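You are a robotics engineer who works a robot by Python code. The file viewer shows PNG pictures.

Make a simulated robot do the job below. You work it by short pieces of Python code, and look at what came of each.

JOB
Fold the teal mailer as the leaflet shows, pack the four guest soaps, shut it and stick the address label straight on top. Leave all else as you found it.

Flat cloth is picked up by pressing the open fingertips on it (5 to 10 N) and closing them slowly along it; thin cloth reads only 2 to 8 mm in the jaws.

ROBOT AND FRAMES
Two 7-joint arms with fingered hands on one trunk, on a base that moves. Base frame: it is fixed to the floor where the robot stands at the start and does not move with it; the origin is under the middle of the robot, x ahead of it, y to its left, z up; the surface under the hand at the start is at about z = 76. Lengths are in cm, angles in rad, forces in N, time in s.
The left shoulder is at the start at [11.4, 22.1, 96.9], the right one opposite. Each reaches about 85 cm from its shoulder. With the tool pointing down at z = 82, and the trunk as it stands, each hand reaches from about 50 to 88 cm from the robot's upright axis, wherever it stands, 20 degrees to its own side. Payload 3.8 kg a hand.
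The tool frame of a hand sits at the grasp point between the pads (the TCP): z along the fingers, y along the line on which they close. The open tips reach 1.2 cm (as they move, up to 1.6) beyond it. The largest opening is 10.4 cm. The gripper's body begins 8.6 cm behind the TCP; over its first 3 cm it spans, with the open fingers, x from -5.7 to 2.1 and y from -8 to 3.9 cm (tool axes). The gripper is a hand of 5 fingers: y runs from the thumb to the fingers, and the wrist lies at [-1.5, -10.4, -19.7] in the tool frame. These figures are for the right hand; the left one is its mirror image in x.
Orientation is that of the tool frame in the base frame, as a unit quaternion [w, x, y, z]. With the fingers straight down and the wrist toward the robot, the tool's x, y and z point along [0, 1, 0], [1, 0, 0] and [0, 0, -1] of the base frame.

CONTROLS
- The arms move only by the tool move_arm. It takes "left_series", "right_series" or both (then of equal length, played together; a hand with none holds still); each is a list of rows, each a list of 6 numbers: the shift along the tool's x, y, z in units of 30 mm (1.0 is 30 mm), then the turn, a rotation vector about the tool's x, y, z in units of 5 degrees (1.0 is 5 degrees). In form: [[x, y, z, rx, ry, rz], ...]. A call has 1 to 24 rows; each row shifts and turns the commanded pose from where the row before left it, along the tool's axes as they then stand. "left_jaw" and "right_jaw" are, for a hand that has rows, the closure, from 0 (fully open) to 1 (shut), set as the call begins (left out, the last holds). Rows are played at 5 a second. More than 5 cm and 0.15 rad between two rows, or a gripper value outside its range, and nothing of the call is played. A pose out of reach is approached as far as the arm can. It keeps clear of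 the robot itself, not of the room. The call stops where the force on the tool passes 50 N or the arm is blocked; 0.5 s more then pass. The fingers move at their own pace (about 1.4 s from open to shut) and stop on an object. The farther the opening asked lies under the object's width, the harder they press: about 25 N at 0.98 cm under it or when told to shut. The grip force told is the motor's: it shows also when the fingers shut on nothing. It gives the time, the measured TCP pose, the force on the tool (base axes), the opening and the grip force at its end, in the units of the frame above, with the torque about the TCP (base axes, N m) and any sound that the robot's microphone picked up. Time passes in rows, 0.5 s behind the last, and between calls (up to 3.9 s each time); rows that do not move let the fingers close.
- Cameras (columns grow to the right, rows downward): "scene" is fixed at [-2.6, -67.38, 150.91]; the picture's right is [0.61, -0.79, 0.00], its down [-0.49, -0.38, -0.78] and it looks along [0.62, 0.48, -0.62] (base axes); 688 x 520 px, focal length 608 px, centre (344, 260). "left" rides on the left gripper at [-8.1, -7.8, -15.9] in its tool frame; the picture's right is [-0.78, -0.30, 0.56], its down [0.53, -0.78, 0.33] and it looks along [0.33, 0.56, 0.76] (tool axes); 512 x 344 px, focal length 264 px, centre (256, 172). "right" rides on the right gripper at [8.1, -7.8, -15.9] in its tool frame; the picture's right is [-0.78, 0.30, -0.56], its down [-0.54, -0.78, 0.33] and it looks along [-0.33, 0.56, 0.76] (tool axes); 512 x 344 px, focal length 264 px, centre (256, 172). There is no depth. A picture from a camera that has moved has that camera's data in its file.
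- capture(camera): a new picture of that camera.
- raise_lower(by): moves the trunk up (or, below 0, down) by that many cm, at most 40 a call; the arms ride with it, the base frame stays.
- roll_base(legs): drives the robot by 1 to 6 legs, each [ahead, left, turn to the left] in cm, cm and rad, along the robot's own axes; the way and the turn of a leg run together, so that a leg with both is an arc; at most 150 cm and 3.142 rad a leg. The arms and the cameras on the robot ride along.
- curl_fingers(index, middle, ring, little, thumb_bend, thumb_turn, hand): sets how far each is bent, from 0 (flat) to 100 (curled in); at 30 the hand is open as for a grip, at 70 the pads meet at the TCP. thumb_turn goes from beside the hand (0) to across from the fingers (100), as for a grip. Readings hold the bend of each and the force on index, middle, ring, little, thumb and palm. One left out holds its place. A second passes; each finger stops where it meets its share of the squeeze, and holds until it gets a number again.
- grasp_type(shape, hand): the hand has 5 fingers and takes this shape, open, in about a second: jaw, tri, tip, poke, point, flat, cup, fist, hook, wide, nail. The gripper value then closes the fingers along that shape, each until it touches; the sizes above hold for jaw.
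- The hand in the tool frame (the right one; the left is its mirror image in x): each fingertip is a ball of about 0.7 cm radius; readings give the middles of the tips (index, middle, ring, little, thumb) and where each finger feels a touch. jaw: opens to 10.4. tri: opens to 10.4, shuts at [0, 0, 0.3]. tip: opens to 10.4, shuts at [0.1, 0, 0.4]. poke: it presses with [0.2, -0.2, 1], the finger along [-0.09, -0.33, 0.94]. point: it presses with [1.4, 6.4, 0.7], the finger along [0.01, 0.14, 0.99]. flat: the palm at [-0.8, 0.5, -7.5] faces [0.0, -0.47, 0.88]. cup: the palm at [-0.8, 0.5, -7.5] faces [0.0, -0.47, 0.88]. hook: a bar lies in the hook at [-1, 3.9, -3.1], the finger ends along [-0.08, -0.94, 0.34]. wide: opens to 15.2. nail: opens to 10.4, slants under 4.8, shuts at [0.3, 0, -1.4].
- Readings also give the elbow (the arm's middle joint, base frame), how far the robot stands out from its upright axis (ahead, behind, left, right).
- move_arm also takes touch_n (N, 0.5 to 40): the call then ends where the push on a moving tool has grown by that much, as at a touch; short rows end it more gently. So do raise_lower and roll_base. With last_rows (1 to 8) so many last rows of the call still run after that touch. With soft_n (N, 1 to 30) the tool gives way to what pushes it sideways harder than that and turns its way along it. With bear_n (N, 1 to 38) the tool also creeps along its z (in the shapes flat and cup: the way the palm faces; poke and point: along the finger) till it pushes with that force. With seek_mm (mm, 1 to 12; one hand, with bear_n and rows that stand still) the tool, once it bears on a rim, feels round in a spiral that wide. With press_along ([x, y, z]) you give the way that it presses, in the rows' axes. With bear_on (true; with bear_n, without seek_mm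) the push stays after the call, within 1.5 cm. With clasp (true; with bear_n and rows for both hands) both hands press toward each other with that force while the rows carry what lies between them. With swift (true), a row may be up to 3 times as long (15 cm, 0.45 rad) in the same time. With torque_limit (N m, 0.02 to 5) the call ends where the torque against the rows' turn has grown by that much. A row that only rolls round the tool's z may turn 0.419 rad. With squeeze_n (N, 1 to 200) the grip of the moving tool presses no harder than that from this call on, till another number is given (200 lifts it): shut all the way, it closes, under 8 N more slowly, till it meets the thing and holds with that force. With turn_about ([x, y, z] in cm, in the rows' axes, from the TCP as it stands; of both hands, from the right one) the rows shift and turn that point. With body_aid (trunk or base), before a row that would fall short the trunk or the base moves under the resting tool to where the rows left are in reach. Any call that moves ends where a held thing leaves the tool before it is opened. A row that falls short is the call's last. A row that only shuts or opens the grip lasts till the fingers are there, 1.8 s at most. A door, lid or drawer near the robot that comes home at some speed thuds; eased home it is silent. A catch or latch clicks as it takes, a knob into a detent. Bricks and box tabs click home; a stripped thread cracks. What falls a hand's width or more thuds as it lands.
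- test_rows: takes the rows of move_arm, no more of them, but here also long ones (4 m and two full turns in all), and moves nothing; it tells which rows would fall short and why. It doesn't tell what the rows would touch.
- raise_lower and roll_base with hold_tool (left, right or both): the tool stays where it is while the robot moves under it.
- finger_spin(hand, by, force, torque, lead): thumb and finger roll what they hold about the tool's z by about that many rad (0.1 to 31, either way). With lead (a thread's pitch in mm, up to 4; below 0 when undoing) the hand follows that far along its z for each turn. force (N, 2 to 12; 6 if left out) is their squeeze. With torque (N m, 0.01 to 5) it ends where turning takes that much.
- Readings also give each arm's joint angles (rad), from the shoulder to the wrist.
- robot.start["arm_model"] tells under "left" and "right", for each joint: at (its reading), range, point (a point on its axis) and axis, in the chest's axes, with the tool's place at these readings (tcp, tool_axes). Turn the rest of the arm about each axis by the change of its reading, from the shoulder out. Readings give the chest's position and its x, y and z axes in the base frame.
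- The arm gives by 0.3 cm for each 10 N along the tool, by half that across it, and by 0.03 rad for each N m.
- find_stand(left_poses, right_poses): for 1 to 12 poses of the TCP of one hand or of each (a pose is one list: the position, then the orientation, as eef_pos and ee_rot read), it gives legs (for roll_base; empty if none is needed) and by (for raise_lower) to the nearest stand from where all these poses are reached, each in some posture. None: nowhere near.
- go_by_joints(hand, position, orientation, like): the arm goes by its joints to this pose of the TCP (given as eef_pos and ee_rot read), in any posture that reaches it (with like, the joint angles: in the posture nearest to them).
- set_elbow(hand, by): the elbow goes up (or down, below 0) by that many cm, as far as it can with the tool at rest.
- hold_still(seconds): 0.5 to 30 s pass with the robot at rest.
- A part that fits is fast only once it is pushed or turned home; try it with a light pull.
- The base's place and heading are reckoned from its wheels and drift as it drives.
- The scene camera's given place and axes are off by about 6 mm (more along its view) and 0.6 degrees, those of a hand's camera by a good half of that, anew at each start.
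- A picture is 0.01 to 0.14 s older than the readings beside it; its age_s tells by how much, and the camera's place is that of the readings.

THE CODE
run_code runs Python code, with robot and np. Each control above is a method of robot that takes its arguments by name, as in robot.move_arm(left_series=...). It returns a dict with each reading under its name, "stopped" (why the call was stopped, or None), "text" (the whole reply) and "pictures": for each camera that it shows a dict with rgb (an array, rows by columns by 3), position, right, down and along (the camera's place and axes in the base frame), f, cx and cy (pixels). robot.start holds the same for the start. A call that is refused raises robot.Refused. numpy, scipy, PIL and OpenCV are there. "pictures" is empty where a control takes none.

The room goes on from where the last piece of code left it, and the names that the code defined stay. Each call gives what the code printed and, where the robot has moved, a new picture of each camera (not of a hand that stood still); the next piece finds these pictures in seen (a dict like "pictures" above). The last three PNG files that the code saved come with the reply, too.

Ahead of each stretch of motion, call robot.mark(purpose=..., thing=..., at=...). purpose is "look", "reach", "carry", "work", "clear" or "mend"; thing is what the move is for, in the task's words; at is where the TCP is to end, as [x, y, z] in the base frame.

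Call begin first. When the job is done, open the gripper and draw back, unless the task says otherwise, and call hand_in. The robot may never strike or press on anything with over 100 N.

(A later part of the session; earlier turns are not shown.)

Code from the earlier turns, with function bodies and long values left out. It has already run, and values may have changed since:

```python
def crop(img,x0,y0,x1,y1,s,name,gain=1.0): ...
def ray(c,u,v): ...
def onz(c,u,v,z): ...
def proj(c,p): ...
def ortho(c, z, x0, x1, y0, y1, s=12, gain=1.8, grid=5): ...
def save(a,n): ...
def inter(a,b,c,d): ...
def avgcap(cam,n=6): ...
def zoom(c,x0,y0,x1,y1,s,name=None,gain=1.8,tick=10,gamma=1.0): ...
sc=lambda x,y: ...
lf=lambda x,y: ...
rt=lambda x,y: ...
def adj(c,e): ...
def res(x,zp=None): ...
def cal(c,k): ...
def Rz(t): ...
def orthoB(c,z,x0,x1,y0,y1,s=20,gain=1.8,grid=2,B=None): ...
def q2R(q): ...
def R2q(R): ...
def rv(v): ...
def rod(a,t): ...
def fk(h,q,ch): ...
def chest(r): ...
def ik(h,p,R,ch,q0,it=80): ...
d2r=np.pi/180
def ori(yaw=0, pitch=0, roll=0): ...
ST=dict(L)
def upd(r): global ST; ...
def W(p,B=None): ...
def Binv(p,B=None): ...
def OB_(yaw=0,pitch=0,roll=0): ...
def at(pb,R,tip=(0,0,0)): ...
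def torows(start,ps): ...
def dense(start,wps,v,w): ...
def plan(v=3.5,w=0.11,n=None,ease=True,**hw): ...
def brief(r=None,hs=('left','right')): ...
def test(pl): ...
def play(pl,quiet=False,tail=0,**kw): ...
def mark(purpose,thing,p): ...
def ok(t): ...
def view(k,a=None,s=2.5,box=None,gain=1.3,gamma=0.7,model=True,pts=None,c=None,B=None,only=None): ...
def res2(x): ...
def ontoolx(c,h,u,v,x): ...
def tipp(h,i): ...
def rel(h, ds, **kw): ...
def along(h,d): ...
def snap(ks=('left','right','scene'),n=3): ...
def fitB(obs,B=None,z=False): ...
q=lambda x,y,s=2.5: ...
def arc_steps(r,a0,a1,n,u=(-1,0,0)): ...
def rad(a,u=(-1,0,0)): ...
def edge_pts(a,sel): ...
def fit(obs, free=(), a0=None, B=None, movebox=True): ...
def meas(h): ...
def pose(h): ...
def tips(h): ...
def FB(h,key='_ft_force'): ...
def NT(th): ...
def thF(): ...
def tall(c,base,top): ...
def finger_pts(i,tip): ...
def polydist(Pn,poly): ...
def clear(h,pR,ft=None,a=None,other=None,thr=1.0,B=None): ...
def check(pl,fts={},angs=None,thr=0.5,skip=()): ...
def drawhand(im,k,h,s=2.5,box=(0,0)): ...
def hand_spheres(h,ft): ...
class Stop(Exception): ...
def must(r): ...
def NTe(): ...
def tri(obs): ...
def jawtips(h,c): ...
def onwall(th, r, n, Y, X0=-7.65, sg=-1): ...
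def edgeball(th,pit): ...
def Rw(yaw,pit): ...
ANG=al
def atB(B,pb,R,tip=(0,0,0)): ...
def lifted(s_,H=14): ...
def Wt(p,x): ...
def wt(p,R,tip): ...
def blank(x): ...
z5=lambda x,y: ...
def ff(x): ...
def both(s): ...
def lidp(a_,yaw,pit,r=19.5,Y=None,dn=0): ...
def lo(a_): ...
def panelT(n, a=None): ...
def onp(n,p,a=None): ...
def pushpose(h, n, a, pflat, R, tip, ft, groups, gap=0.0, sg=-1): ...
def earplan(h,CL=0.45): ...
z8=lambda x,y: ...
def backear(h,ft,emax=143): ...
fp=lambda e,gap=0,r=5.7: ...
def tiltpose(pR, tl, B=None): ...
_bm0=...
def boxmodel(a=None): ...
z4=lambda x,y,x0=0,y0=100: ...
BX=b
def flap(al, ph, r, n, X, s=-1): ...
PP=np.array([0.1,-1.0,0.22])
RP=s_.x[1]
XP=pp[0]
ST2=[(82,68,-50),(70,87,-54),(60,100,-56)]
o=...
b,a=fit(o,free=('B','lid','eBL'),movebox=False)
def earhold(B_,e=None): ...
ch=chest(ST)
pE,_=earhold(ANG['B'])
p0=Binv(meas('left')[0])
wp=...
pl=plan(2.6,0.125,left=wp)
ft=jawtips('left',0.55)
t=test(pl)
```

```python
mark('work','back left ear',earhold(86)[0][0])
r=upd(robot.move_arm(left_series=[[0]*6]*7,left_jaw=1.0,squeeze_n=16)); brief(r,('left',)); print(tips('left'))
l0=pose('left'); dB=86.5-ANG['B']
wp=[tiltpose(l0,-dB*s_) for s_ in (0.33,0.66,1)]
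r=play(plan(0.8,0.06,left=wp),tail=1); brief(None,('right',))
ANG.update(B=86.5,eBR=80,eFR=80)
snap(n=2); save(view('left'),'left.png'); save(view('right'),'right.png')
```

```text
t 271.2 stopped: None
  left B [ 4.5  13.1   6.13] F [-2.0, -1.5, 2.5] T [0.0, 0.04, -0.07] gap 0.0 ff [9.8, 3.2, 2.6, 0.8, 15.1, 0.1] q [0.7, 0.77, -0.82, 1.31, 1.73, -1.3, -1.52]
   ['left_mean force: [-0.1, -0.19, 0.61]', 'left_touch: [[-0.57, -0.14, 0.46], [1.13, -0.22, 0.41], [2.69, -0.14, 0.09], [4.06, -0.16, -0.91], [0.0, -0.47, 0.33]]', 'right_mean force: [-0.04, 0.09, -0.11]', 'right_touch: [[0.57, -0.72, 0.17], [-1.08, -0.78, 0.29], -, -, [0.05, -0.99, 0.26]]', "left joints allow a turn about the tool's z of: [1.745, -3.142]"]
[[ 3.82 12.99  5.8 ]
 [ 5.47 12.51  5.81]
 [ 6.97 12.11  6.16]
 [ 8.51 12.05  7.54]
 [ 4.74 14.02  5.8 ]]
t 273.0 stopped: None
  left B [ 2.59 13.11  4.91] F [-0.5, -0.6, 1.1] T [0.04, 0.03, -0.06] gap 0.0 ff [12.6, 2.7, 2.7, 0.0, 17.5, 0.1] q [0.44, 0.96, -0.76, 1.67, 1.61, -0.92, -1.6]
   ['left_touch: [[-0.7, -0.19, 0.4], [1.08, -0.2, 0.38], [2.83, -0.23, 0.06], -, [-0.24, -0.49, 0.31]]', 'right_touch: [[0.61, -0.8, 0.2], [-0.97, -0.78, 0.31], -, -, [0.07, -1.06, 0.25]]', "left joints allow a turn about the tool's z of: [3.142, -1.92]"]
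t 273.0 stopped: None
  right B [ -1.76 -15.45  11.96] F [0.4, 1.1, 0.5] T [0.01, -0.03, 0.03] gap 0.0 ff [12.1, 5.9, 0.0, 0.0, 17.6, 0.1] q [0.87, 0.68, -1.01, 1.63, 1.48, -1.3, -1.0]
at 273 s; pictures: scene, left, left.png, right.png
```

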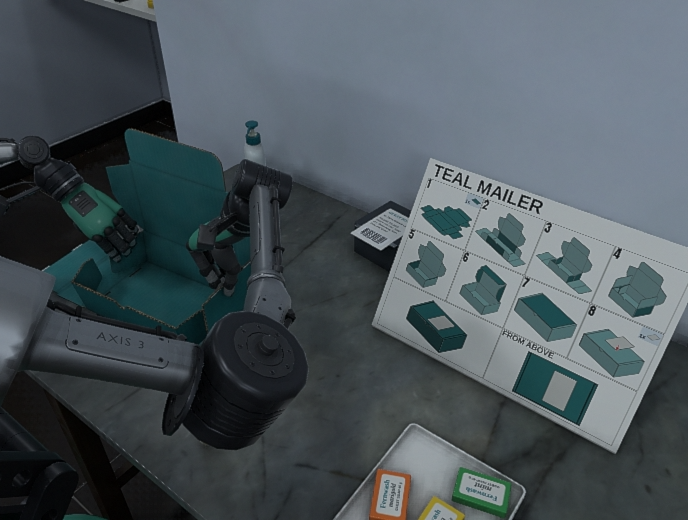

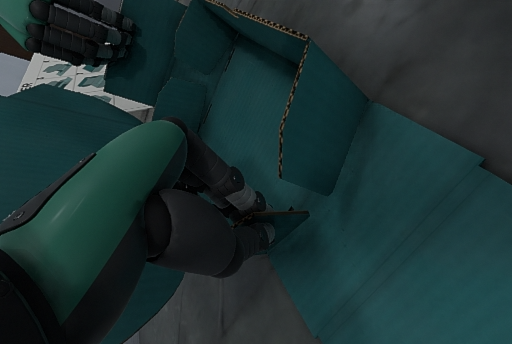

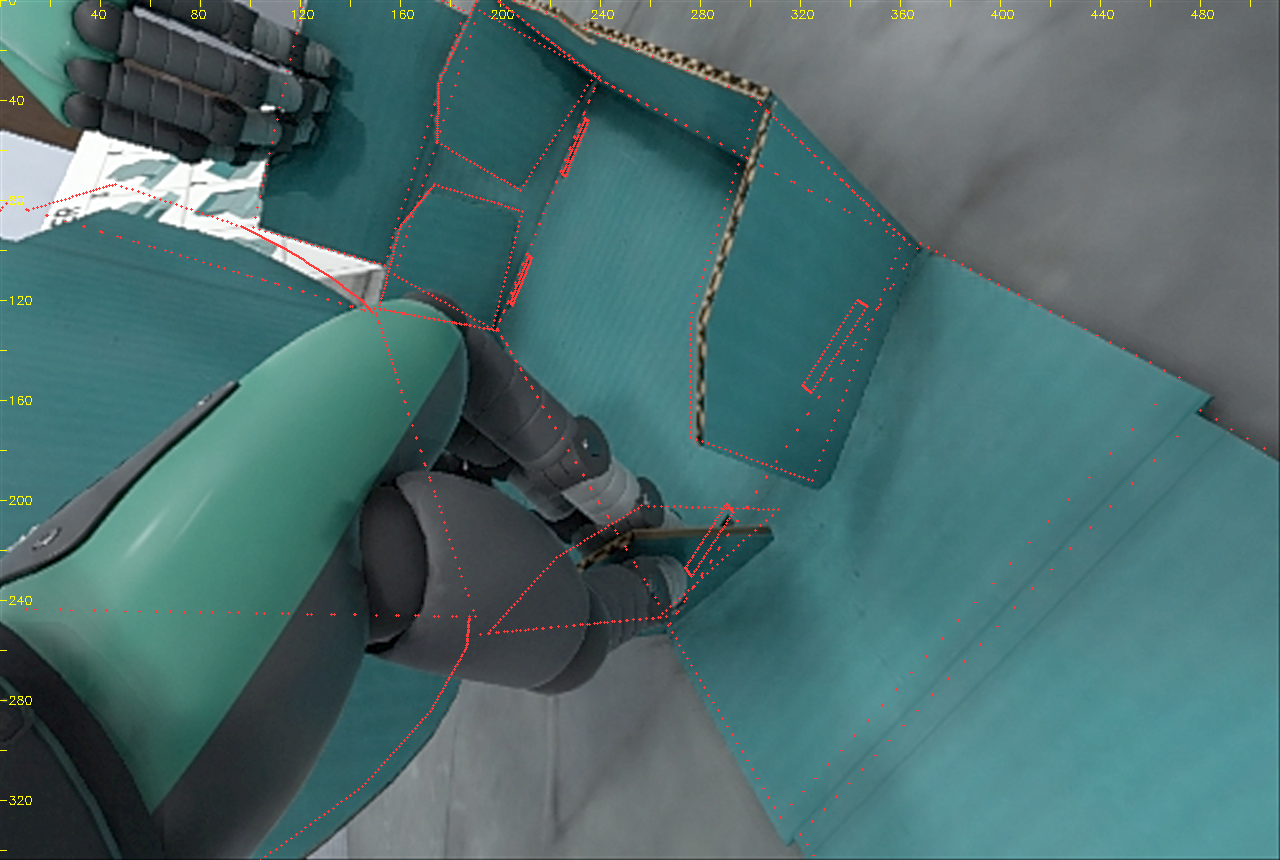

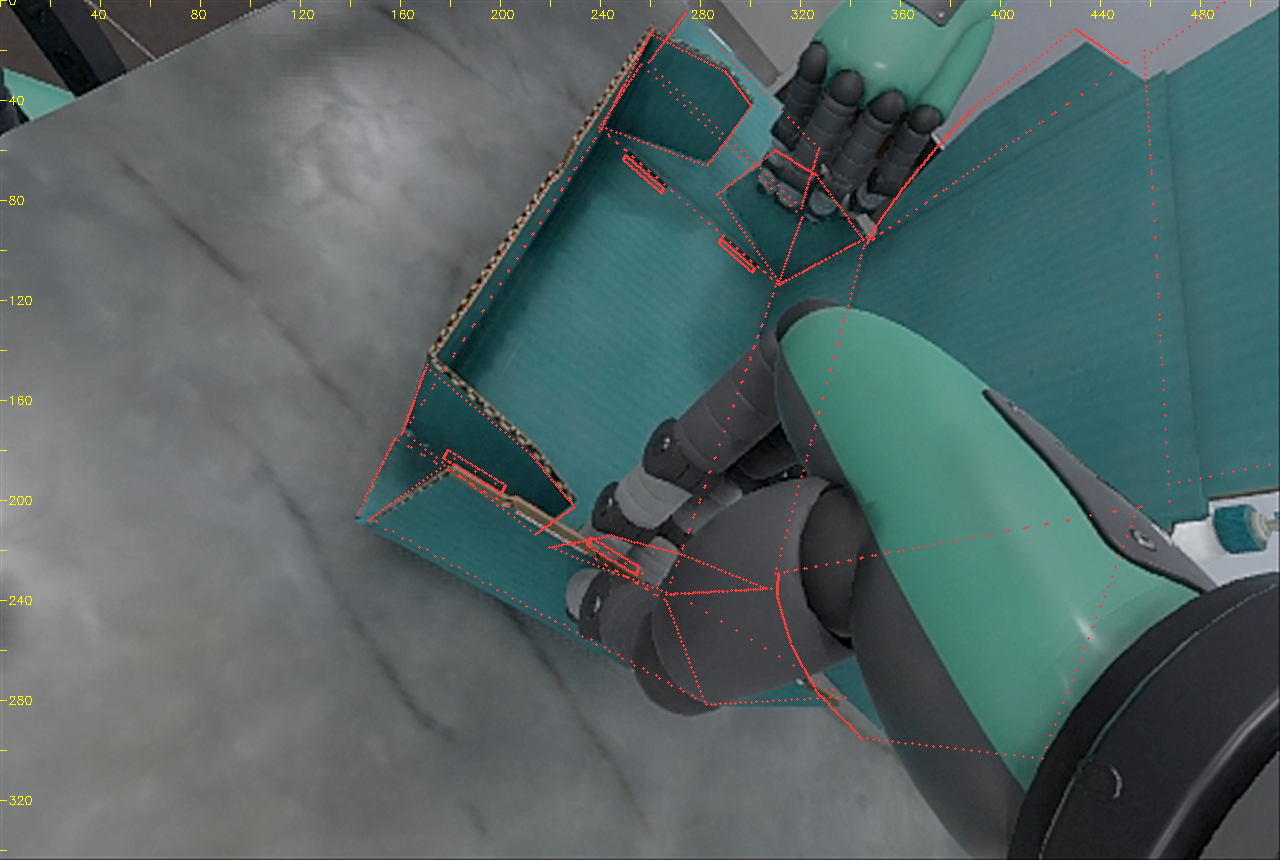

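```python
ANG.update(B=85.5,lid=4,eBL=72,eFL=71)
def rollplan(h,CL=0.48,X=-0.8):
    s=1 if h=='left' else -1; S='L' if s>0 else 'R'; ft=jawtips(h,CL); tip=np.array([0,ft[1,1],ft[1,2]])
    A=lambda al,ph:dict(ANG,**{'o'+S:al,'s'+S:ph/2,'i'+S:ph/2})
    fp=lambda al,ph,pit,r=4.4,gap=0:pushpose(h,'i'+S,A(al,ph),(X,s*(19.8+r)),OB_(-90*s,pit),tip,ft,('f',),gap)
    return ft,tip,A,fp
ft,tip,A,fp=rollplan('right')
p0=Binv(meas('right')[0])
wA=[at(p0+[0,0,0.3],OB_(90,-4)),at(p0+[0.2,-0.4,3.3],OB_(90,4)),at([-0.8,-18.2,15.2],OB_(90,22),tip),at([-0.8,-20.2,12.6],OB_(90,30),tip),fp(47,40,31,4.6,0.5)]
SQ=[(52,48),(61,60),(72,73),(82,85),(89,93)]
wB=[fp(al,ph,31) for al,ph in SQ]
O=(meas('left'),None)
for p in wA: print(np.round(Binv(p[0]),1),clear('right',p,ft,A(47,42),O,thr=1))
for p,(al,ph) in zip(wB,SQ): print(al,ph,np.round(Binv(p[0]+p[1]@tip),1),np.round(Binv(p[0]+p[1]@ft[4]),1),clear('right',p,ft,A(al,ph),O,thr=1))
pl=plan(2.0,0.11,right=wA); pl['right']=[wA[0],wA[0]]+pl['right']; t=test(pl)
if ok(t):
    mark('reach','right inner wall',wA[-1][0]); must(play(pl,right_jaw=0.48)); snap(n=2); save(view('right',a=A(47,42)),'right.png'); save(view('left',a=A(47,42)),'left.png')
```

```text
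[ -1.8 -15.4  12.3] {'tht-iR': 0.9}
[ -1.6 -15.8  15.3] {}
[ -0.8 -21.5  14.3] {}
[ -0.8 -23.3  11.2] {}
[ -0.8 -22.    9.1] {'f1-iR': 0.8, 'f1t-iR': 1.0}
52 48 [ -0.8 -16.6  10.9] [ -0.8 -22.5   7.5] {'f1t-iR': 0.1, 'f0t-iR': 0.1, 'f1-iR': 0.3, 'f2t-iR': 0.3, 'f0-iR': 0.5, 'f2-iR': 0.7}
61 60 [ -0.8 -13.8  11.3] [ -0.8 -19.8   7.9] {'f1t-iR': 0.1, 'f0t-iR': 0.1, 'f2t-iR': 0.4, 'f1-iR': 1.0}
72 73 [ -0.8 -10.7  10.8] [ -0.8 -16.7   7.4] {'f1t-iR': 0.1, 'f0t-iR': 0.1, 'f2t-iR': 0.5}
82 85 [-0.8 -8.3  9.7] [ -0.8 -14.3   6.3] {'f1t-iR': 0.1, 'f0t-iR': 0.1, 'f2t-iR': 0.5, 'tht-eFR': 0.8, 'tht-oR': 0.8}
89 93 [-0.8 -7.   8.5] [ -0.8 -13.    5.1] {'tht-eFR': -0.5, 'f1t-iR': 0.1, 'f0t-iR': 0.1, 'tht-oR': 0.2, 'f2t-iR': 0.5, 'tht-eBR': 0.8, 'th-eFR': 1.0}
test 11 rows: every row is in reach
right fingertips at the last pose, as now bent (base frame): [[45.1, -15.6, 85.2], [46.7, -15.3, 85.1], [48.4, -15.0, 85.5], [50.0, -15.3, 86.6], [45.8, -16.5, 84.6]]
t 276.2 stopped: None
  right B [ -0.8  -21.9    9.34] F [-1.1, 0.2, 0.7] T [-0.01, 0.0, 0.04] gap 5.42 ff [0.0, 0.1, 0.0, 0.1, 0.1, 0.1] q [0.65, 0.64, -0.69, 1.11, 2.05, -1.45, -1.72]
   ['left_touch: [[-0.43, -0.1, 0.33], [1.11, -0.16, 0.35], [2.67, -0.24, -0.01], -, [0.06, -0.47, 0.31]]', "right joints allow a turn about the tool's z of: [1.222, -1.396]"]
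at 276 s; pictures: scene, right, right.png, left.png
```

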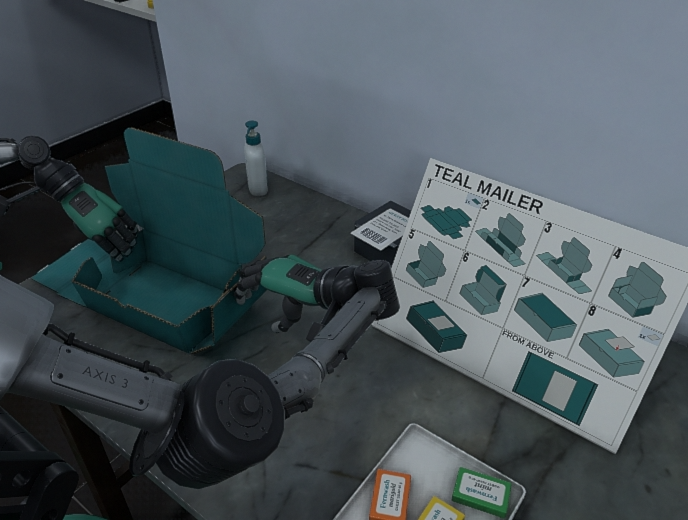

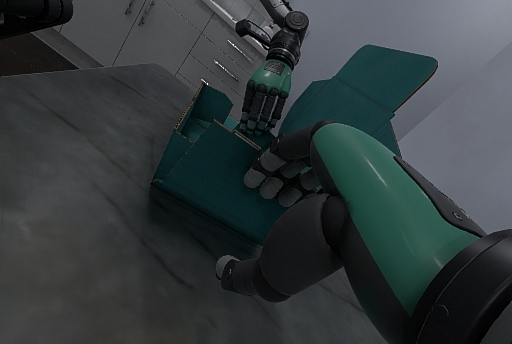

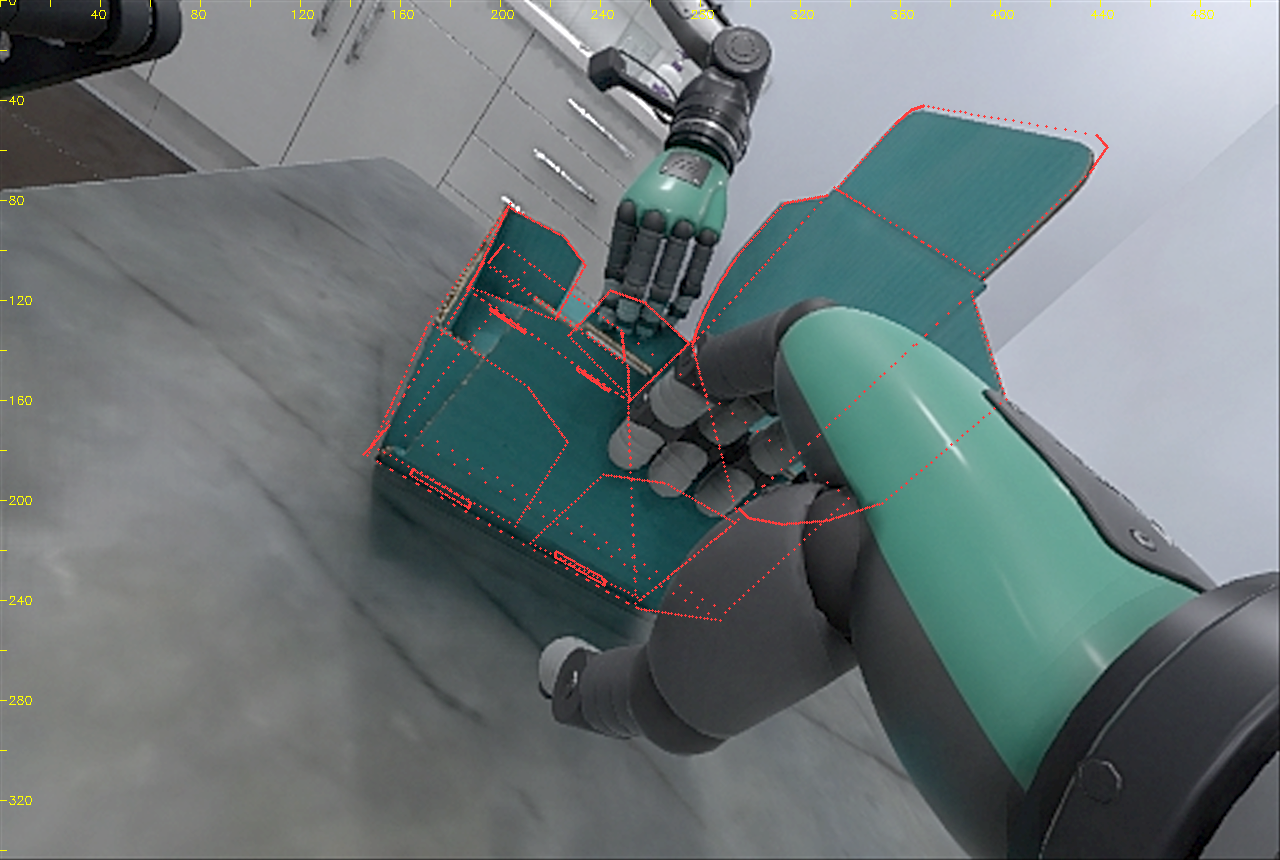

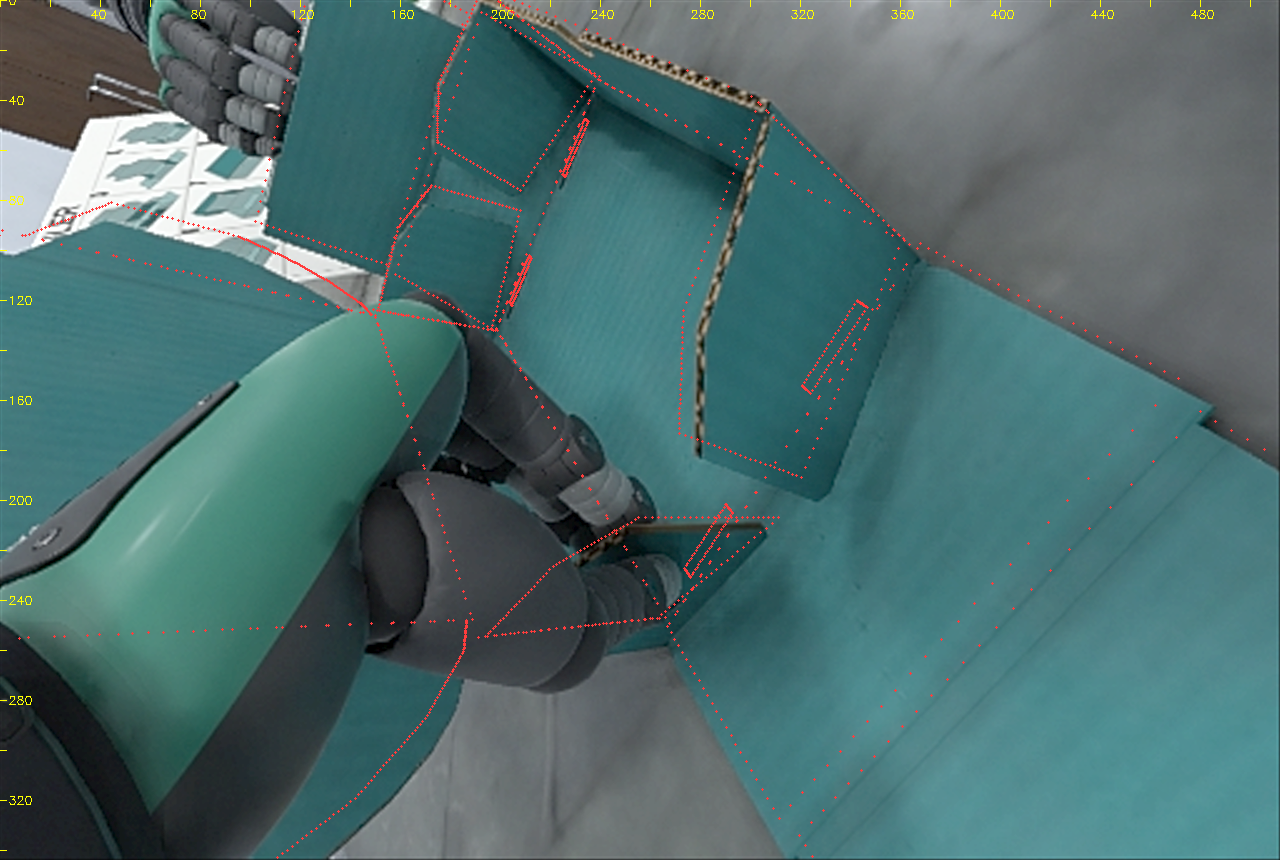

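```python
o=[('left','base',3,q(920,258)),('left','oL',1,q(1213,408)),('left','base',2,q(670,635)),('left','F',2,q(770,108)),('left','eFL',2,q(697,456)),('left','base',0,q(593,88)),('left','iR',2,q(266,233)),('left','wR',4,q(103,223)),('right','oR',1,q(376,456)),('right','iR',1,q(514,308)),('right','lid',1,q(985,284)),('right','wL',5,q(783,203)),('left','eBR',2,q(430,198)),('right','eBL',2,q(611,293))]
b,a=fit(o,free=('B','lid','F','eFL','oR','sR','iR','eBR'),a0=A(47,42))
save(view('left',a=a,B=b),'left.png'); brief()
```

```text
box [43.74  7.3  76.28] 0.14 {'B': np.float64(87.1), 'lid': np.float64(0.7), 'F': np.float64(80.5), 'eFL': np.float64(68.1), 'oR': np.float64(35.0), 'sR': np.float64(49.0), 'iR': np.float64(-0.0), 'eBR': np.float64(69.7)} res [ 3.5  3.1 -3.8 -0.8  1.8  3.1 -0.7 -0.6 -0.1  0.2  2.9 -0.4  4.2 -1.9 53.5  9.1  0.8  0.5  0.3 -0.4 -0.4 -0.8  0.9  0.5 -0.1 -2.5 -0.5 -1.2]
t 276.2 stopped: None
  left B [ 2.58 13.09  4.88] F [-0.4, -0.3, 0.5] T [0.01, 0.03, 0.02] gap 0.0 ff [11.8, 2.1, 2.1, 0.0, 15.7, 0.1] q [0.44, 0.96, -0.76, 1.67, 1.61, -0.92, -1.6]
  right B [ -0.8  -21.9    9.34] F [-1.1, 0.2, 0.7] T [-0.01, 0.0, 0.04] gap 5.42 ff [0.0, 0.1, 0.0, 0.1, 0.1, 0.1] q [0.65, 0.64, -0.69, 1.11, 2.05, -1.45, -1.72]
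at 276 s; pictures: left.png
```

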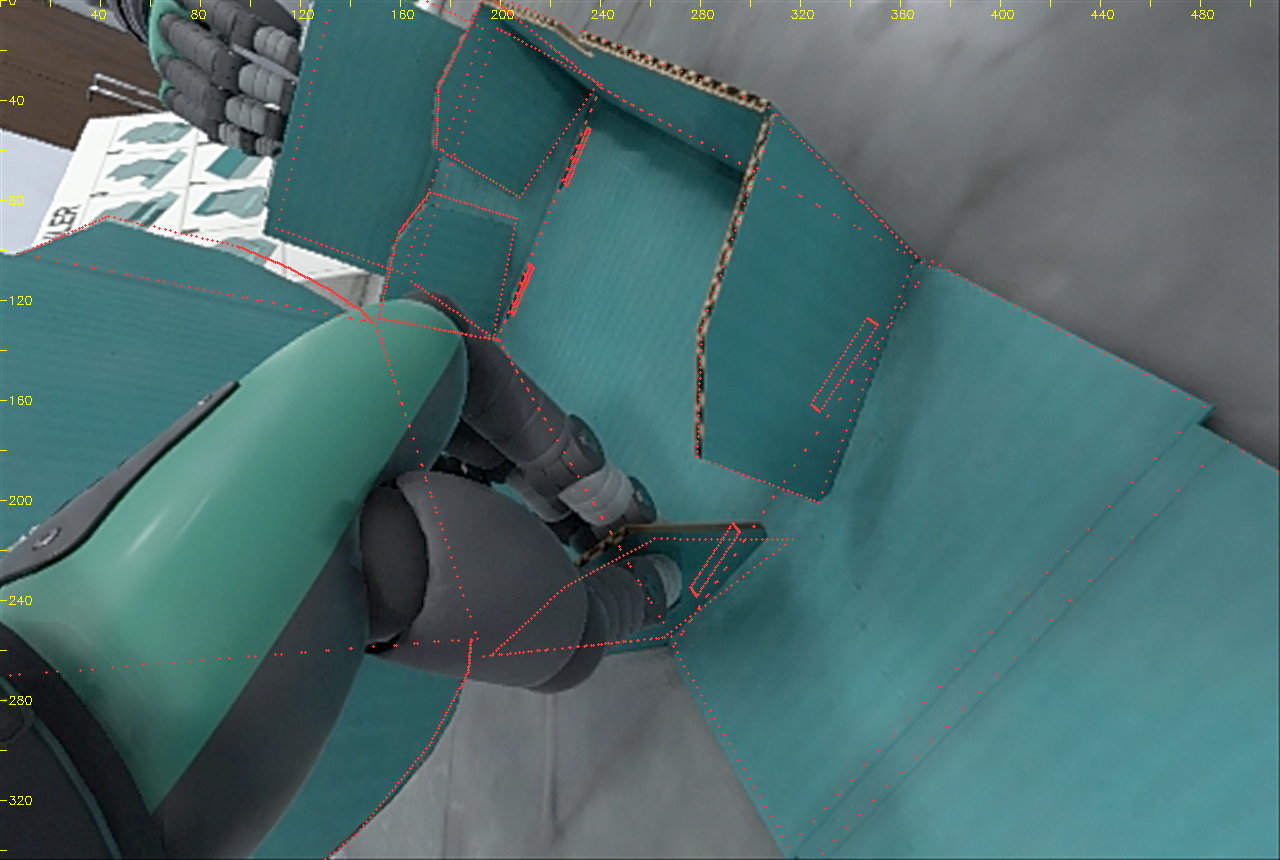

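```python
def boxmodel(a=None):
    a=dict(a or {})
    for S in 'LR':
        if 'ph'+S in a: a['s'+S]=a['i'+S]=a['ph'+S]/2
    M=_bm0(a); tl=a.get('tilt',0)
    if tl:
        R=rv([0,tl*d2r,0]); c=np.array([7.65,0,0]); M={k:(v-c)@R.T+c for k,v in M.items()}
    return M
o[7]=('left','wR',5,q(103,223))
o2=[x for x in o if x[1]!='wR']+[('left','base',(0,3),q(735,172)),('right','F',1,q(434,325)),('right','oR',(1,2),q(600,590))]
b,a=fit(o2,free=('B','lid','F','eFL','oR','phR','eBR','eBL'),a0=dict(ANG,oR=45,phR=42))
save(view('left',a=a,B=b),'left.png'); save(view('right',a=a,B=b),'right.png')
```

```text
box [43.77  7.27 76.28] 0.14 {'B': np.float64(84.5), 'lid': np.float64(4.6), 'F': np.float64(80.3), 'eFL': np.float64(67.6), 'oR': np.float64(34.3), 'phR': np.float64(54.8), 'eBR': np.float64(82.9), 'eBL': np.float64(84.9)} res [ 2.9  3.3 -5.  -0.7  1.5  3.  -0.9 -0.8 -0.   0.   2.7 -0.2  5.1 -0.8  0.4  1.7  0.2 -0.2 -0.2 -0.5  1.1  0.8  0.2 -0.2  0.3  0.1  3.2  1.1 -4.7
  1.4]
at 276 s; pictures: left.png, right.png
```

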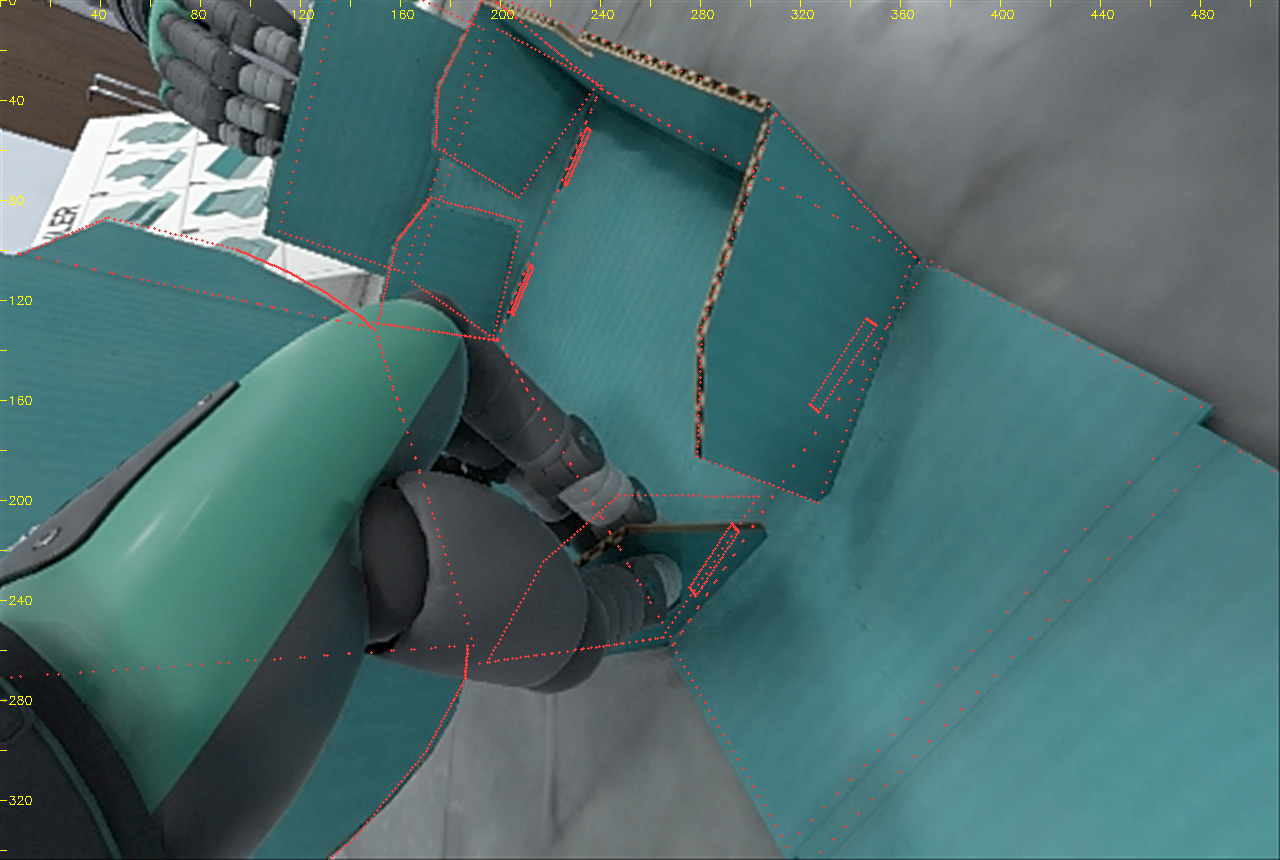

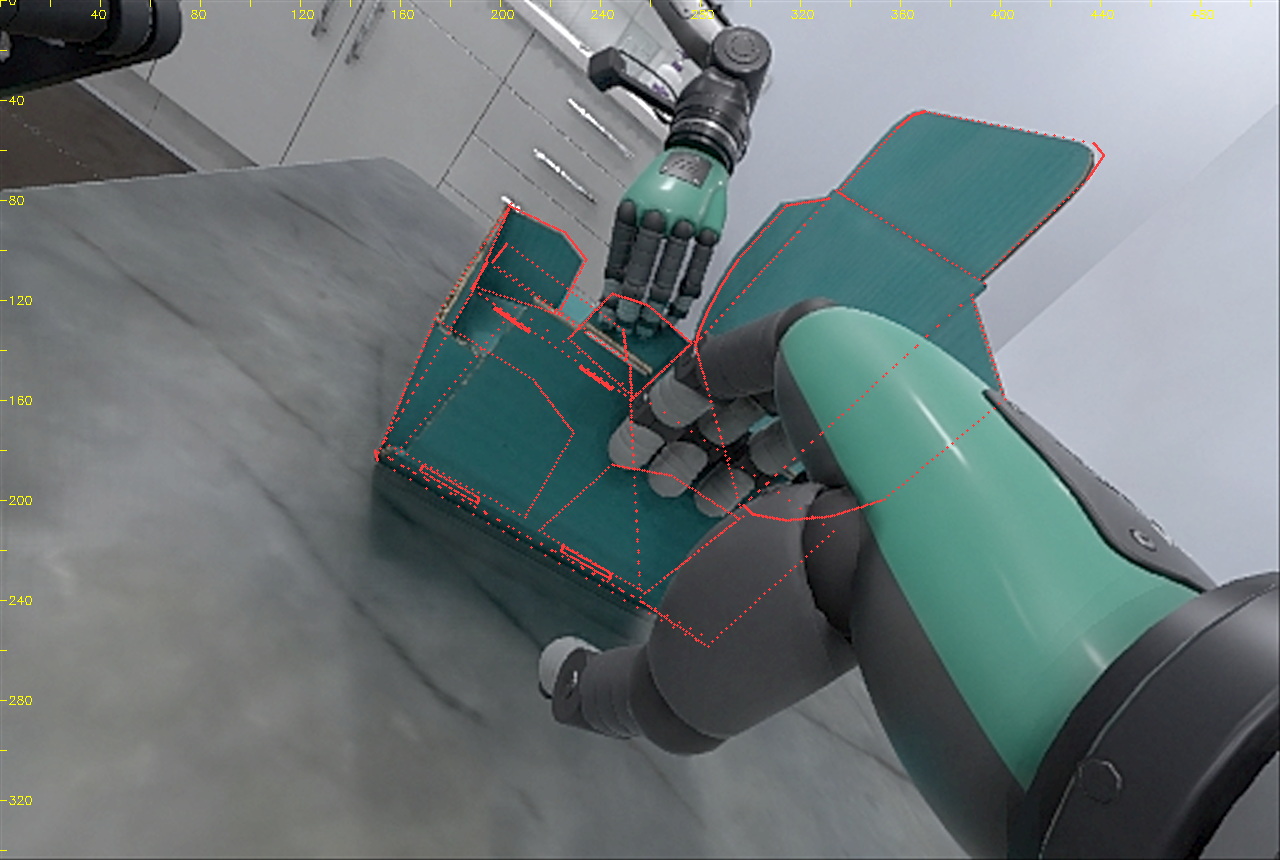

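```python
BX=dict(c=np.array([43.85,6.95,76.28]),th=0.14); ANG.update(B=84,F=80.5,eFL=68)
ft,tip,A,fp=rollplan('right'); 
SQ=[(52,50),(61,61),(72,73),(82,85),(89,93)]
wB=[fp(al,ph,31) for al,ph in SQ]
pl=plan(1.7,0.1,right=wB); t=test(pl)
if ok(t):
    mark('work','right inner wall',wB[-1][0]); r=play(pl); brief(None,('left',)); print(tips('right'))
    snap(n=2); a_=dict(A(89,93),eFR=90,eBR=90); save(view('right',a=a_),'right.png'); save(view('left',a=a_),'left.png'); save(view('scene',s=5,box=(40,200,300,400),a=a_),'z.png')
```

```text
test 9 rows: every row is in reach
right fingertips at the last pose, as now bent (base frame): [[43.4, -0.3, 84.8], [45.1, -0.1, 84.8], [46.7, 0.1, 85.2], [48.3, -0.3, 86.2], [44.8, -6.1, 81.3]]
t 278.5 stopped: None
  right B [ -0.87 -10.29   7.17] F [-1.2, -2.8, 3.5] T [0.21, -0.02, 0.0] gap 5.43 ff [0.0, 4.8, 0.1, 0.0, 0.1, 0.0] q [0.62, 0.48, -0.78, 1.2, 1.96, -1.24, -1.63]
   ['left_touch: [[-0.33, -0.11, 0.44], [1.11, -0.21, 0.44], [2.73, -0.36, -0.01], -, [0.06, -0.56, 0.31]]', 'right_touch: [-, [-1.07, 3.29, 1.16], -, -, -]', "right joints allow a turn about the tool's z of: [0.873, -1.745]"]
t 278.5 stopped: None
  left B [ 2.26 12.73  4.88] F [0.5, -0.4, 0.9] T [0.03, 0.06, 0.0] gap 0.0 ff [11.7, 2.1, 1.8, 0.0, 15.6, 0.0] q [0.44, 0.95, -0.76, 1.67, 1.61, -0.92, -1.6]
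[[ -1.4   -7.22   8.73]
 [  0.25  -7.3    8.75]
 [  1.87  -7.44   9.13]
 [  3.35  -7.97  10.16]
 [ -0.92 -13.19   5.2 ]]
at 278 s; pictures: scene, right, right.png, left.png, z.png
```

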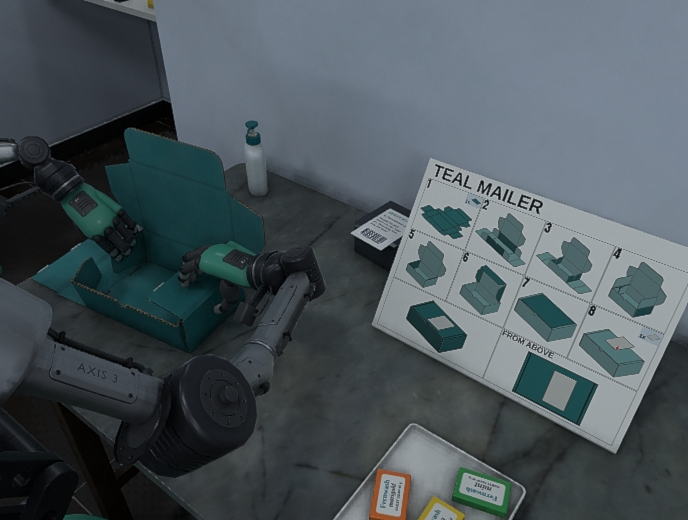

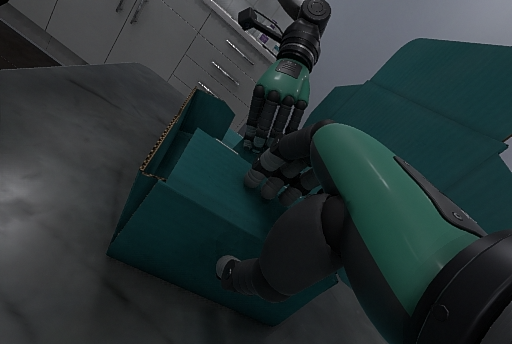

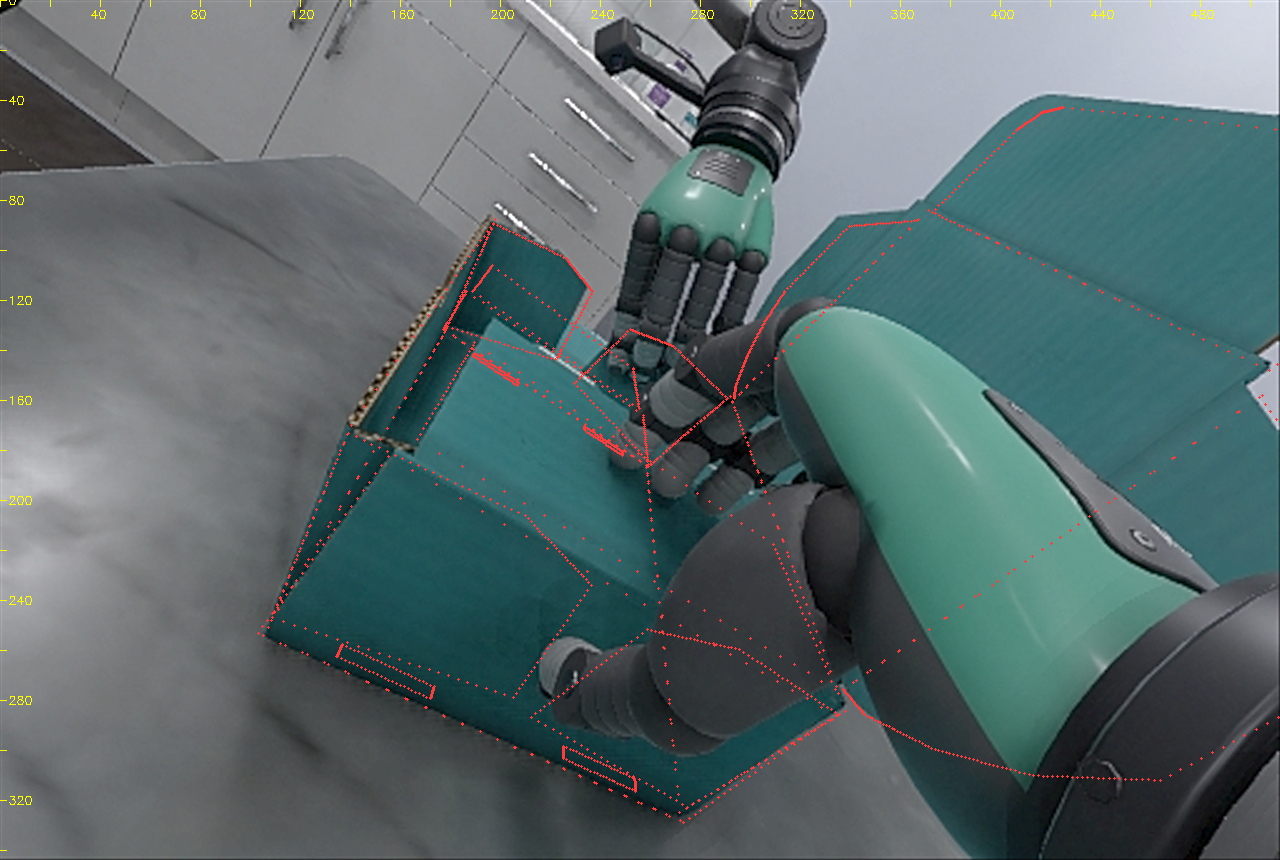

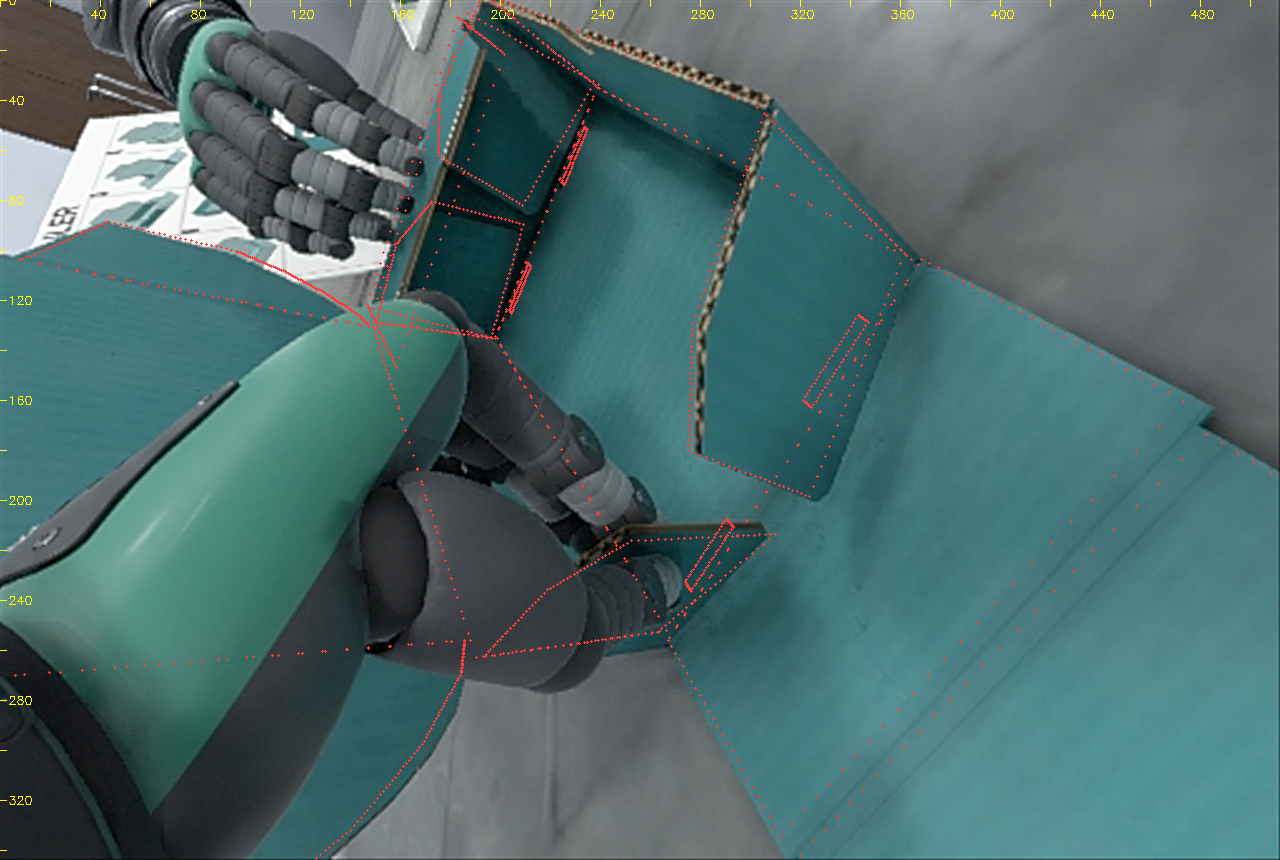

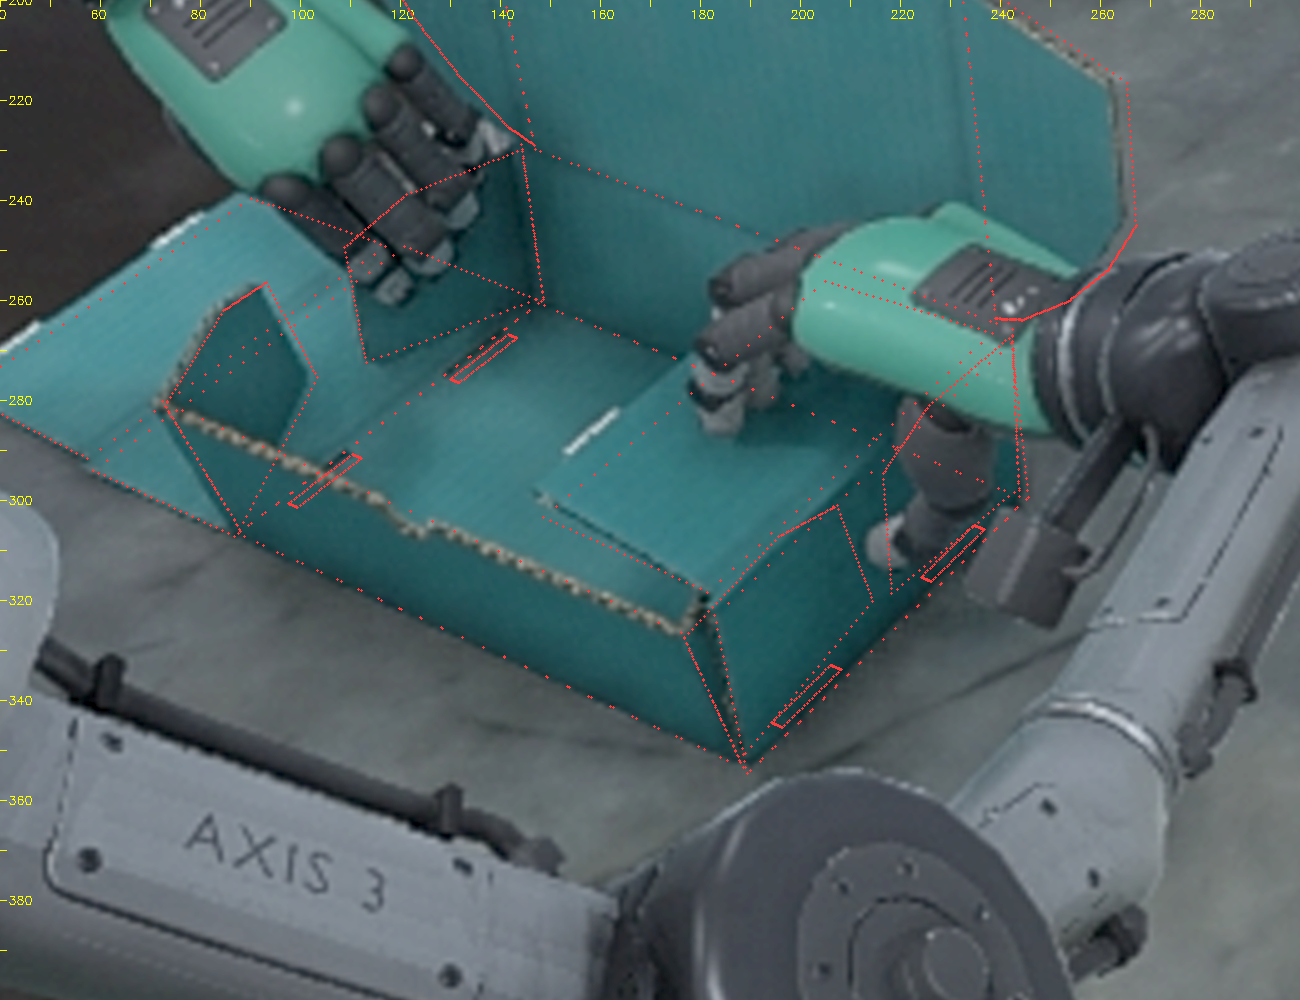

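```python
ft=jawtips('right',0.55); TT=ft[4]
wp=[at([-0.8,-12.75,5.0],OB_(90,25),TT),at([-0.8,-12.65,4.3],OB_(90,15),TT),at([-0.8,-12.65,3.3],OB_(90,6),TT)]
for p in wp: print(np.round(Binv(p[0]+p[1]@ft[1]),1),clear('right',p,ft,dict(A(90,130),eFR=90,eBR=90),(meas('left'),None),thr=1.0))
pl=plan(0.7,0.05,right=wp); t=test(pl)
if ok(t):
    mark('work','right inner wall',wp[-1][0]); r=play(pl,right_jaw=0.55,squeeze_n=16); brief(None,('left',)); print(tips('right'))
    snap(n=2); a_=dict(A(90,135),eFR=90,eBR=90); save(view('right',a=a_),'right.png'); save(view('left',a=a_),'left.png'); save(view('scene',s=5,box=(40,200,300,400),a=a_),'z.png')
```

```text
[ 0.3 -7.1  7.5] {'tht-oR': 0.1, 'tht-eFR': 0.5}
[ 0.3 -6.7  5.7] {'tht-oR': 0.0, 'tht-eFR': 0.3, 'f1t-iR': 0.7, 'f0t-iR': 0.7}
[ 0.3 -6.5  3.8] {'f1t-iR': -0.7, 'f0t-iR': -0.7, 'f2t-iR': -0.4, 'tht-oR': 0.0, 'tht-eFR': 0.3, 'th-oR': 0.6, 'f3t-iR': 0.6, 'thb-oR': 0.9}
test 10 rows: every row is in reach
right fingertips at the last pose, as now bent (base frame): [[43.3, 0.7, 80.0], [45.0, 0.9, 80.1], [46.6, 1.2, 80.4], [48.2, 1.4, 81.6], [44.9, -6.0, 79.4]]
t 281.0 stopped: stopped in row 10 (right hand): the force on the tool passed its limit at 52 N (the readings are from after the stop); the commanded pose is now the measured one
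  right B [-0.32 -8.84  6.99] F [-0.2, -1.0, 7.6] T [0.2, -0.03, -0.03] gap 4.47 ff [0.0, 6.1, 0.0, 0.0, 1.1, 0.0] q [0.75, 0.52, -0.97, 1.38, 1.65, -1.12, -1.3]
   ['left_touch: [[-0.4, -0.1, 0.44], [1.11, -0.26, 0.42], [2.76, -0.3, -0.03], -, [0.1, -0.55, 0.35]]', 'right_touch: [-, [-0.89, 3.52, 1.65], -, -, [-0.01, -2.68, 0.53]]', "right joints allow a turn about the tool's z of: [3.142, -2.094]", 'stops so far: 1, the hardest at 52 N', 'stopped in row 10 (right hand): the force on the tool passed its limit at 52 N (the readings are from after the stop); the commanded pose is now the measured one']
t 281.0 stopped: stopped in row 10 (right hand): the force on the tool passed its limit at 52 N (the readings are from after the stop); the commanded pose is now the measured one
  left B [ 2.38 12.81  4.76] F [-0.8, -0.4, 1.8] T [0.02, -0.02, -0.02] gap 0.0 ff [12.0, 2.6, 2.1, 0.1, 16.7, 0.1] q [0.44, 0.95, -0.76, 1.67, 1.61, -0.92, -1.6]
[[ -0.97  -5.9    7.44]
 [  0.83  -5.36   7.17]
 [  2.31  -5.69   8.03]
 [  3.89  -5.81   9.24]
 [ -0.29 -12.09   6.2 ]]
at 281 s; hardest force stop 52 N; pictures: scene, right, right.png, left.png, z.png
```

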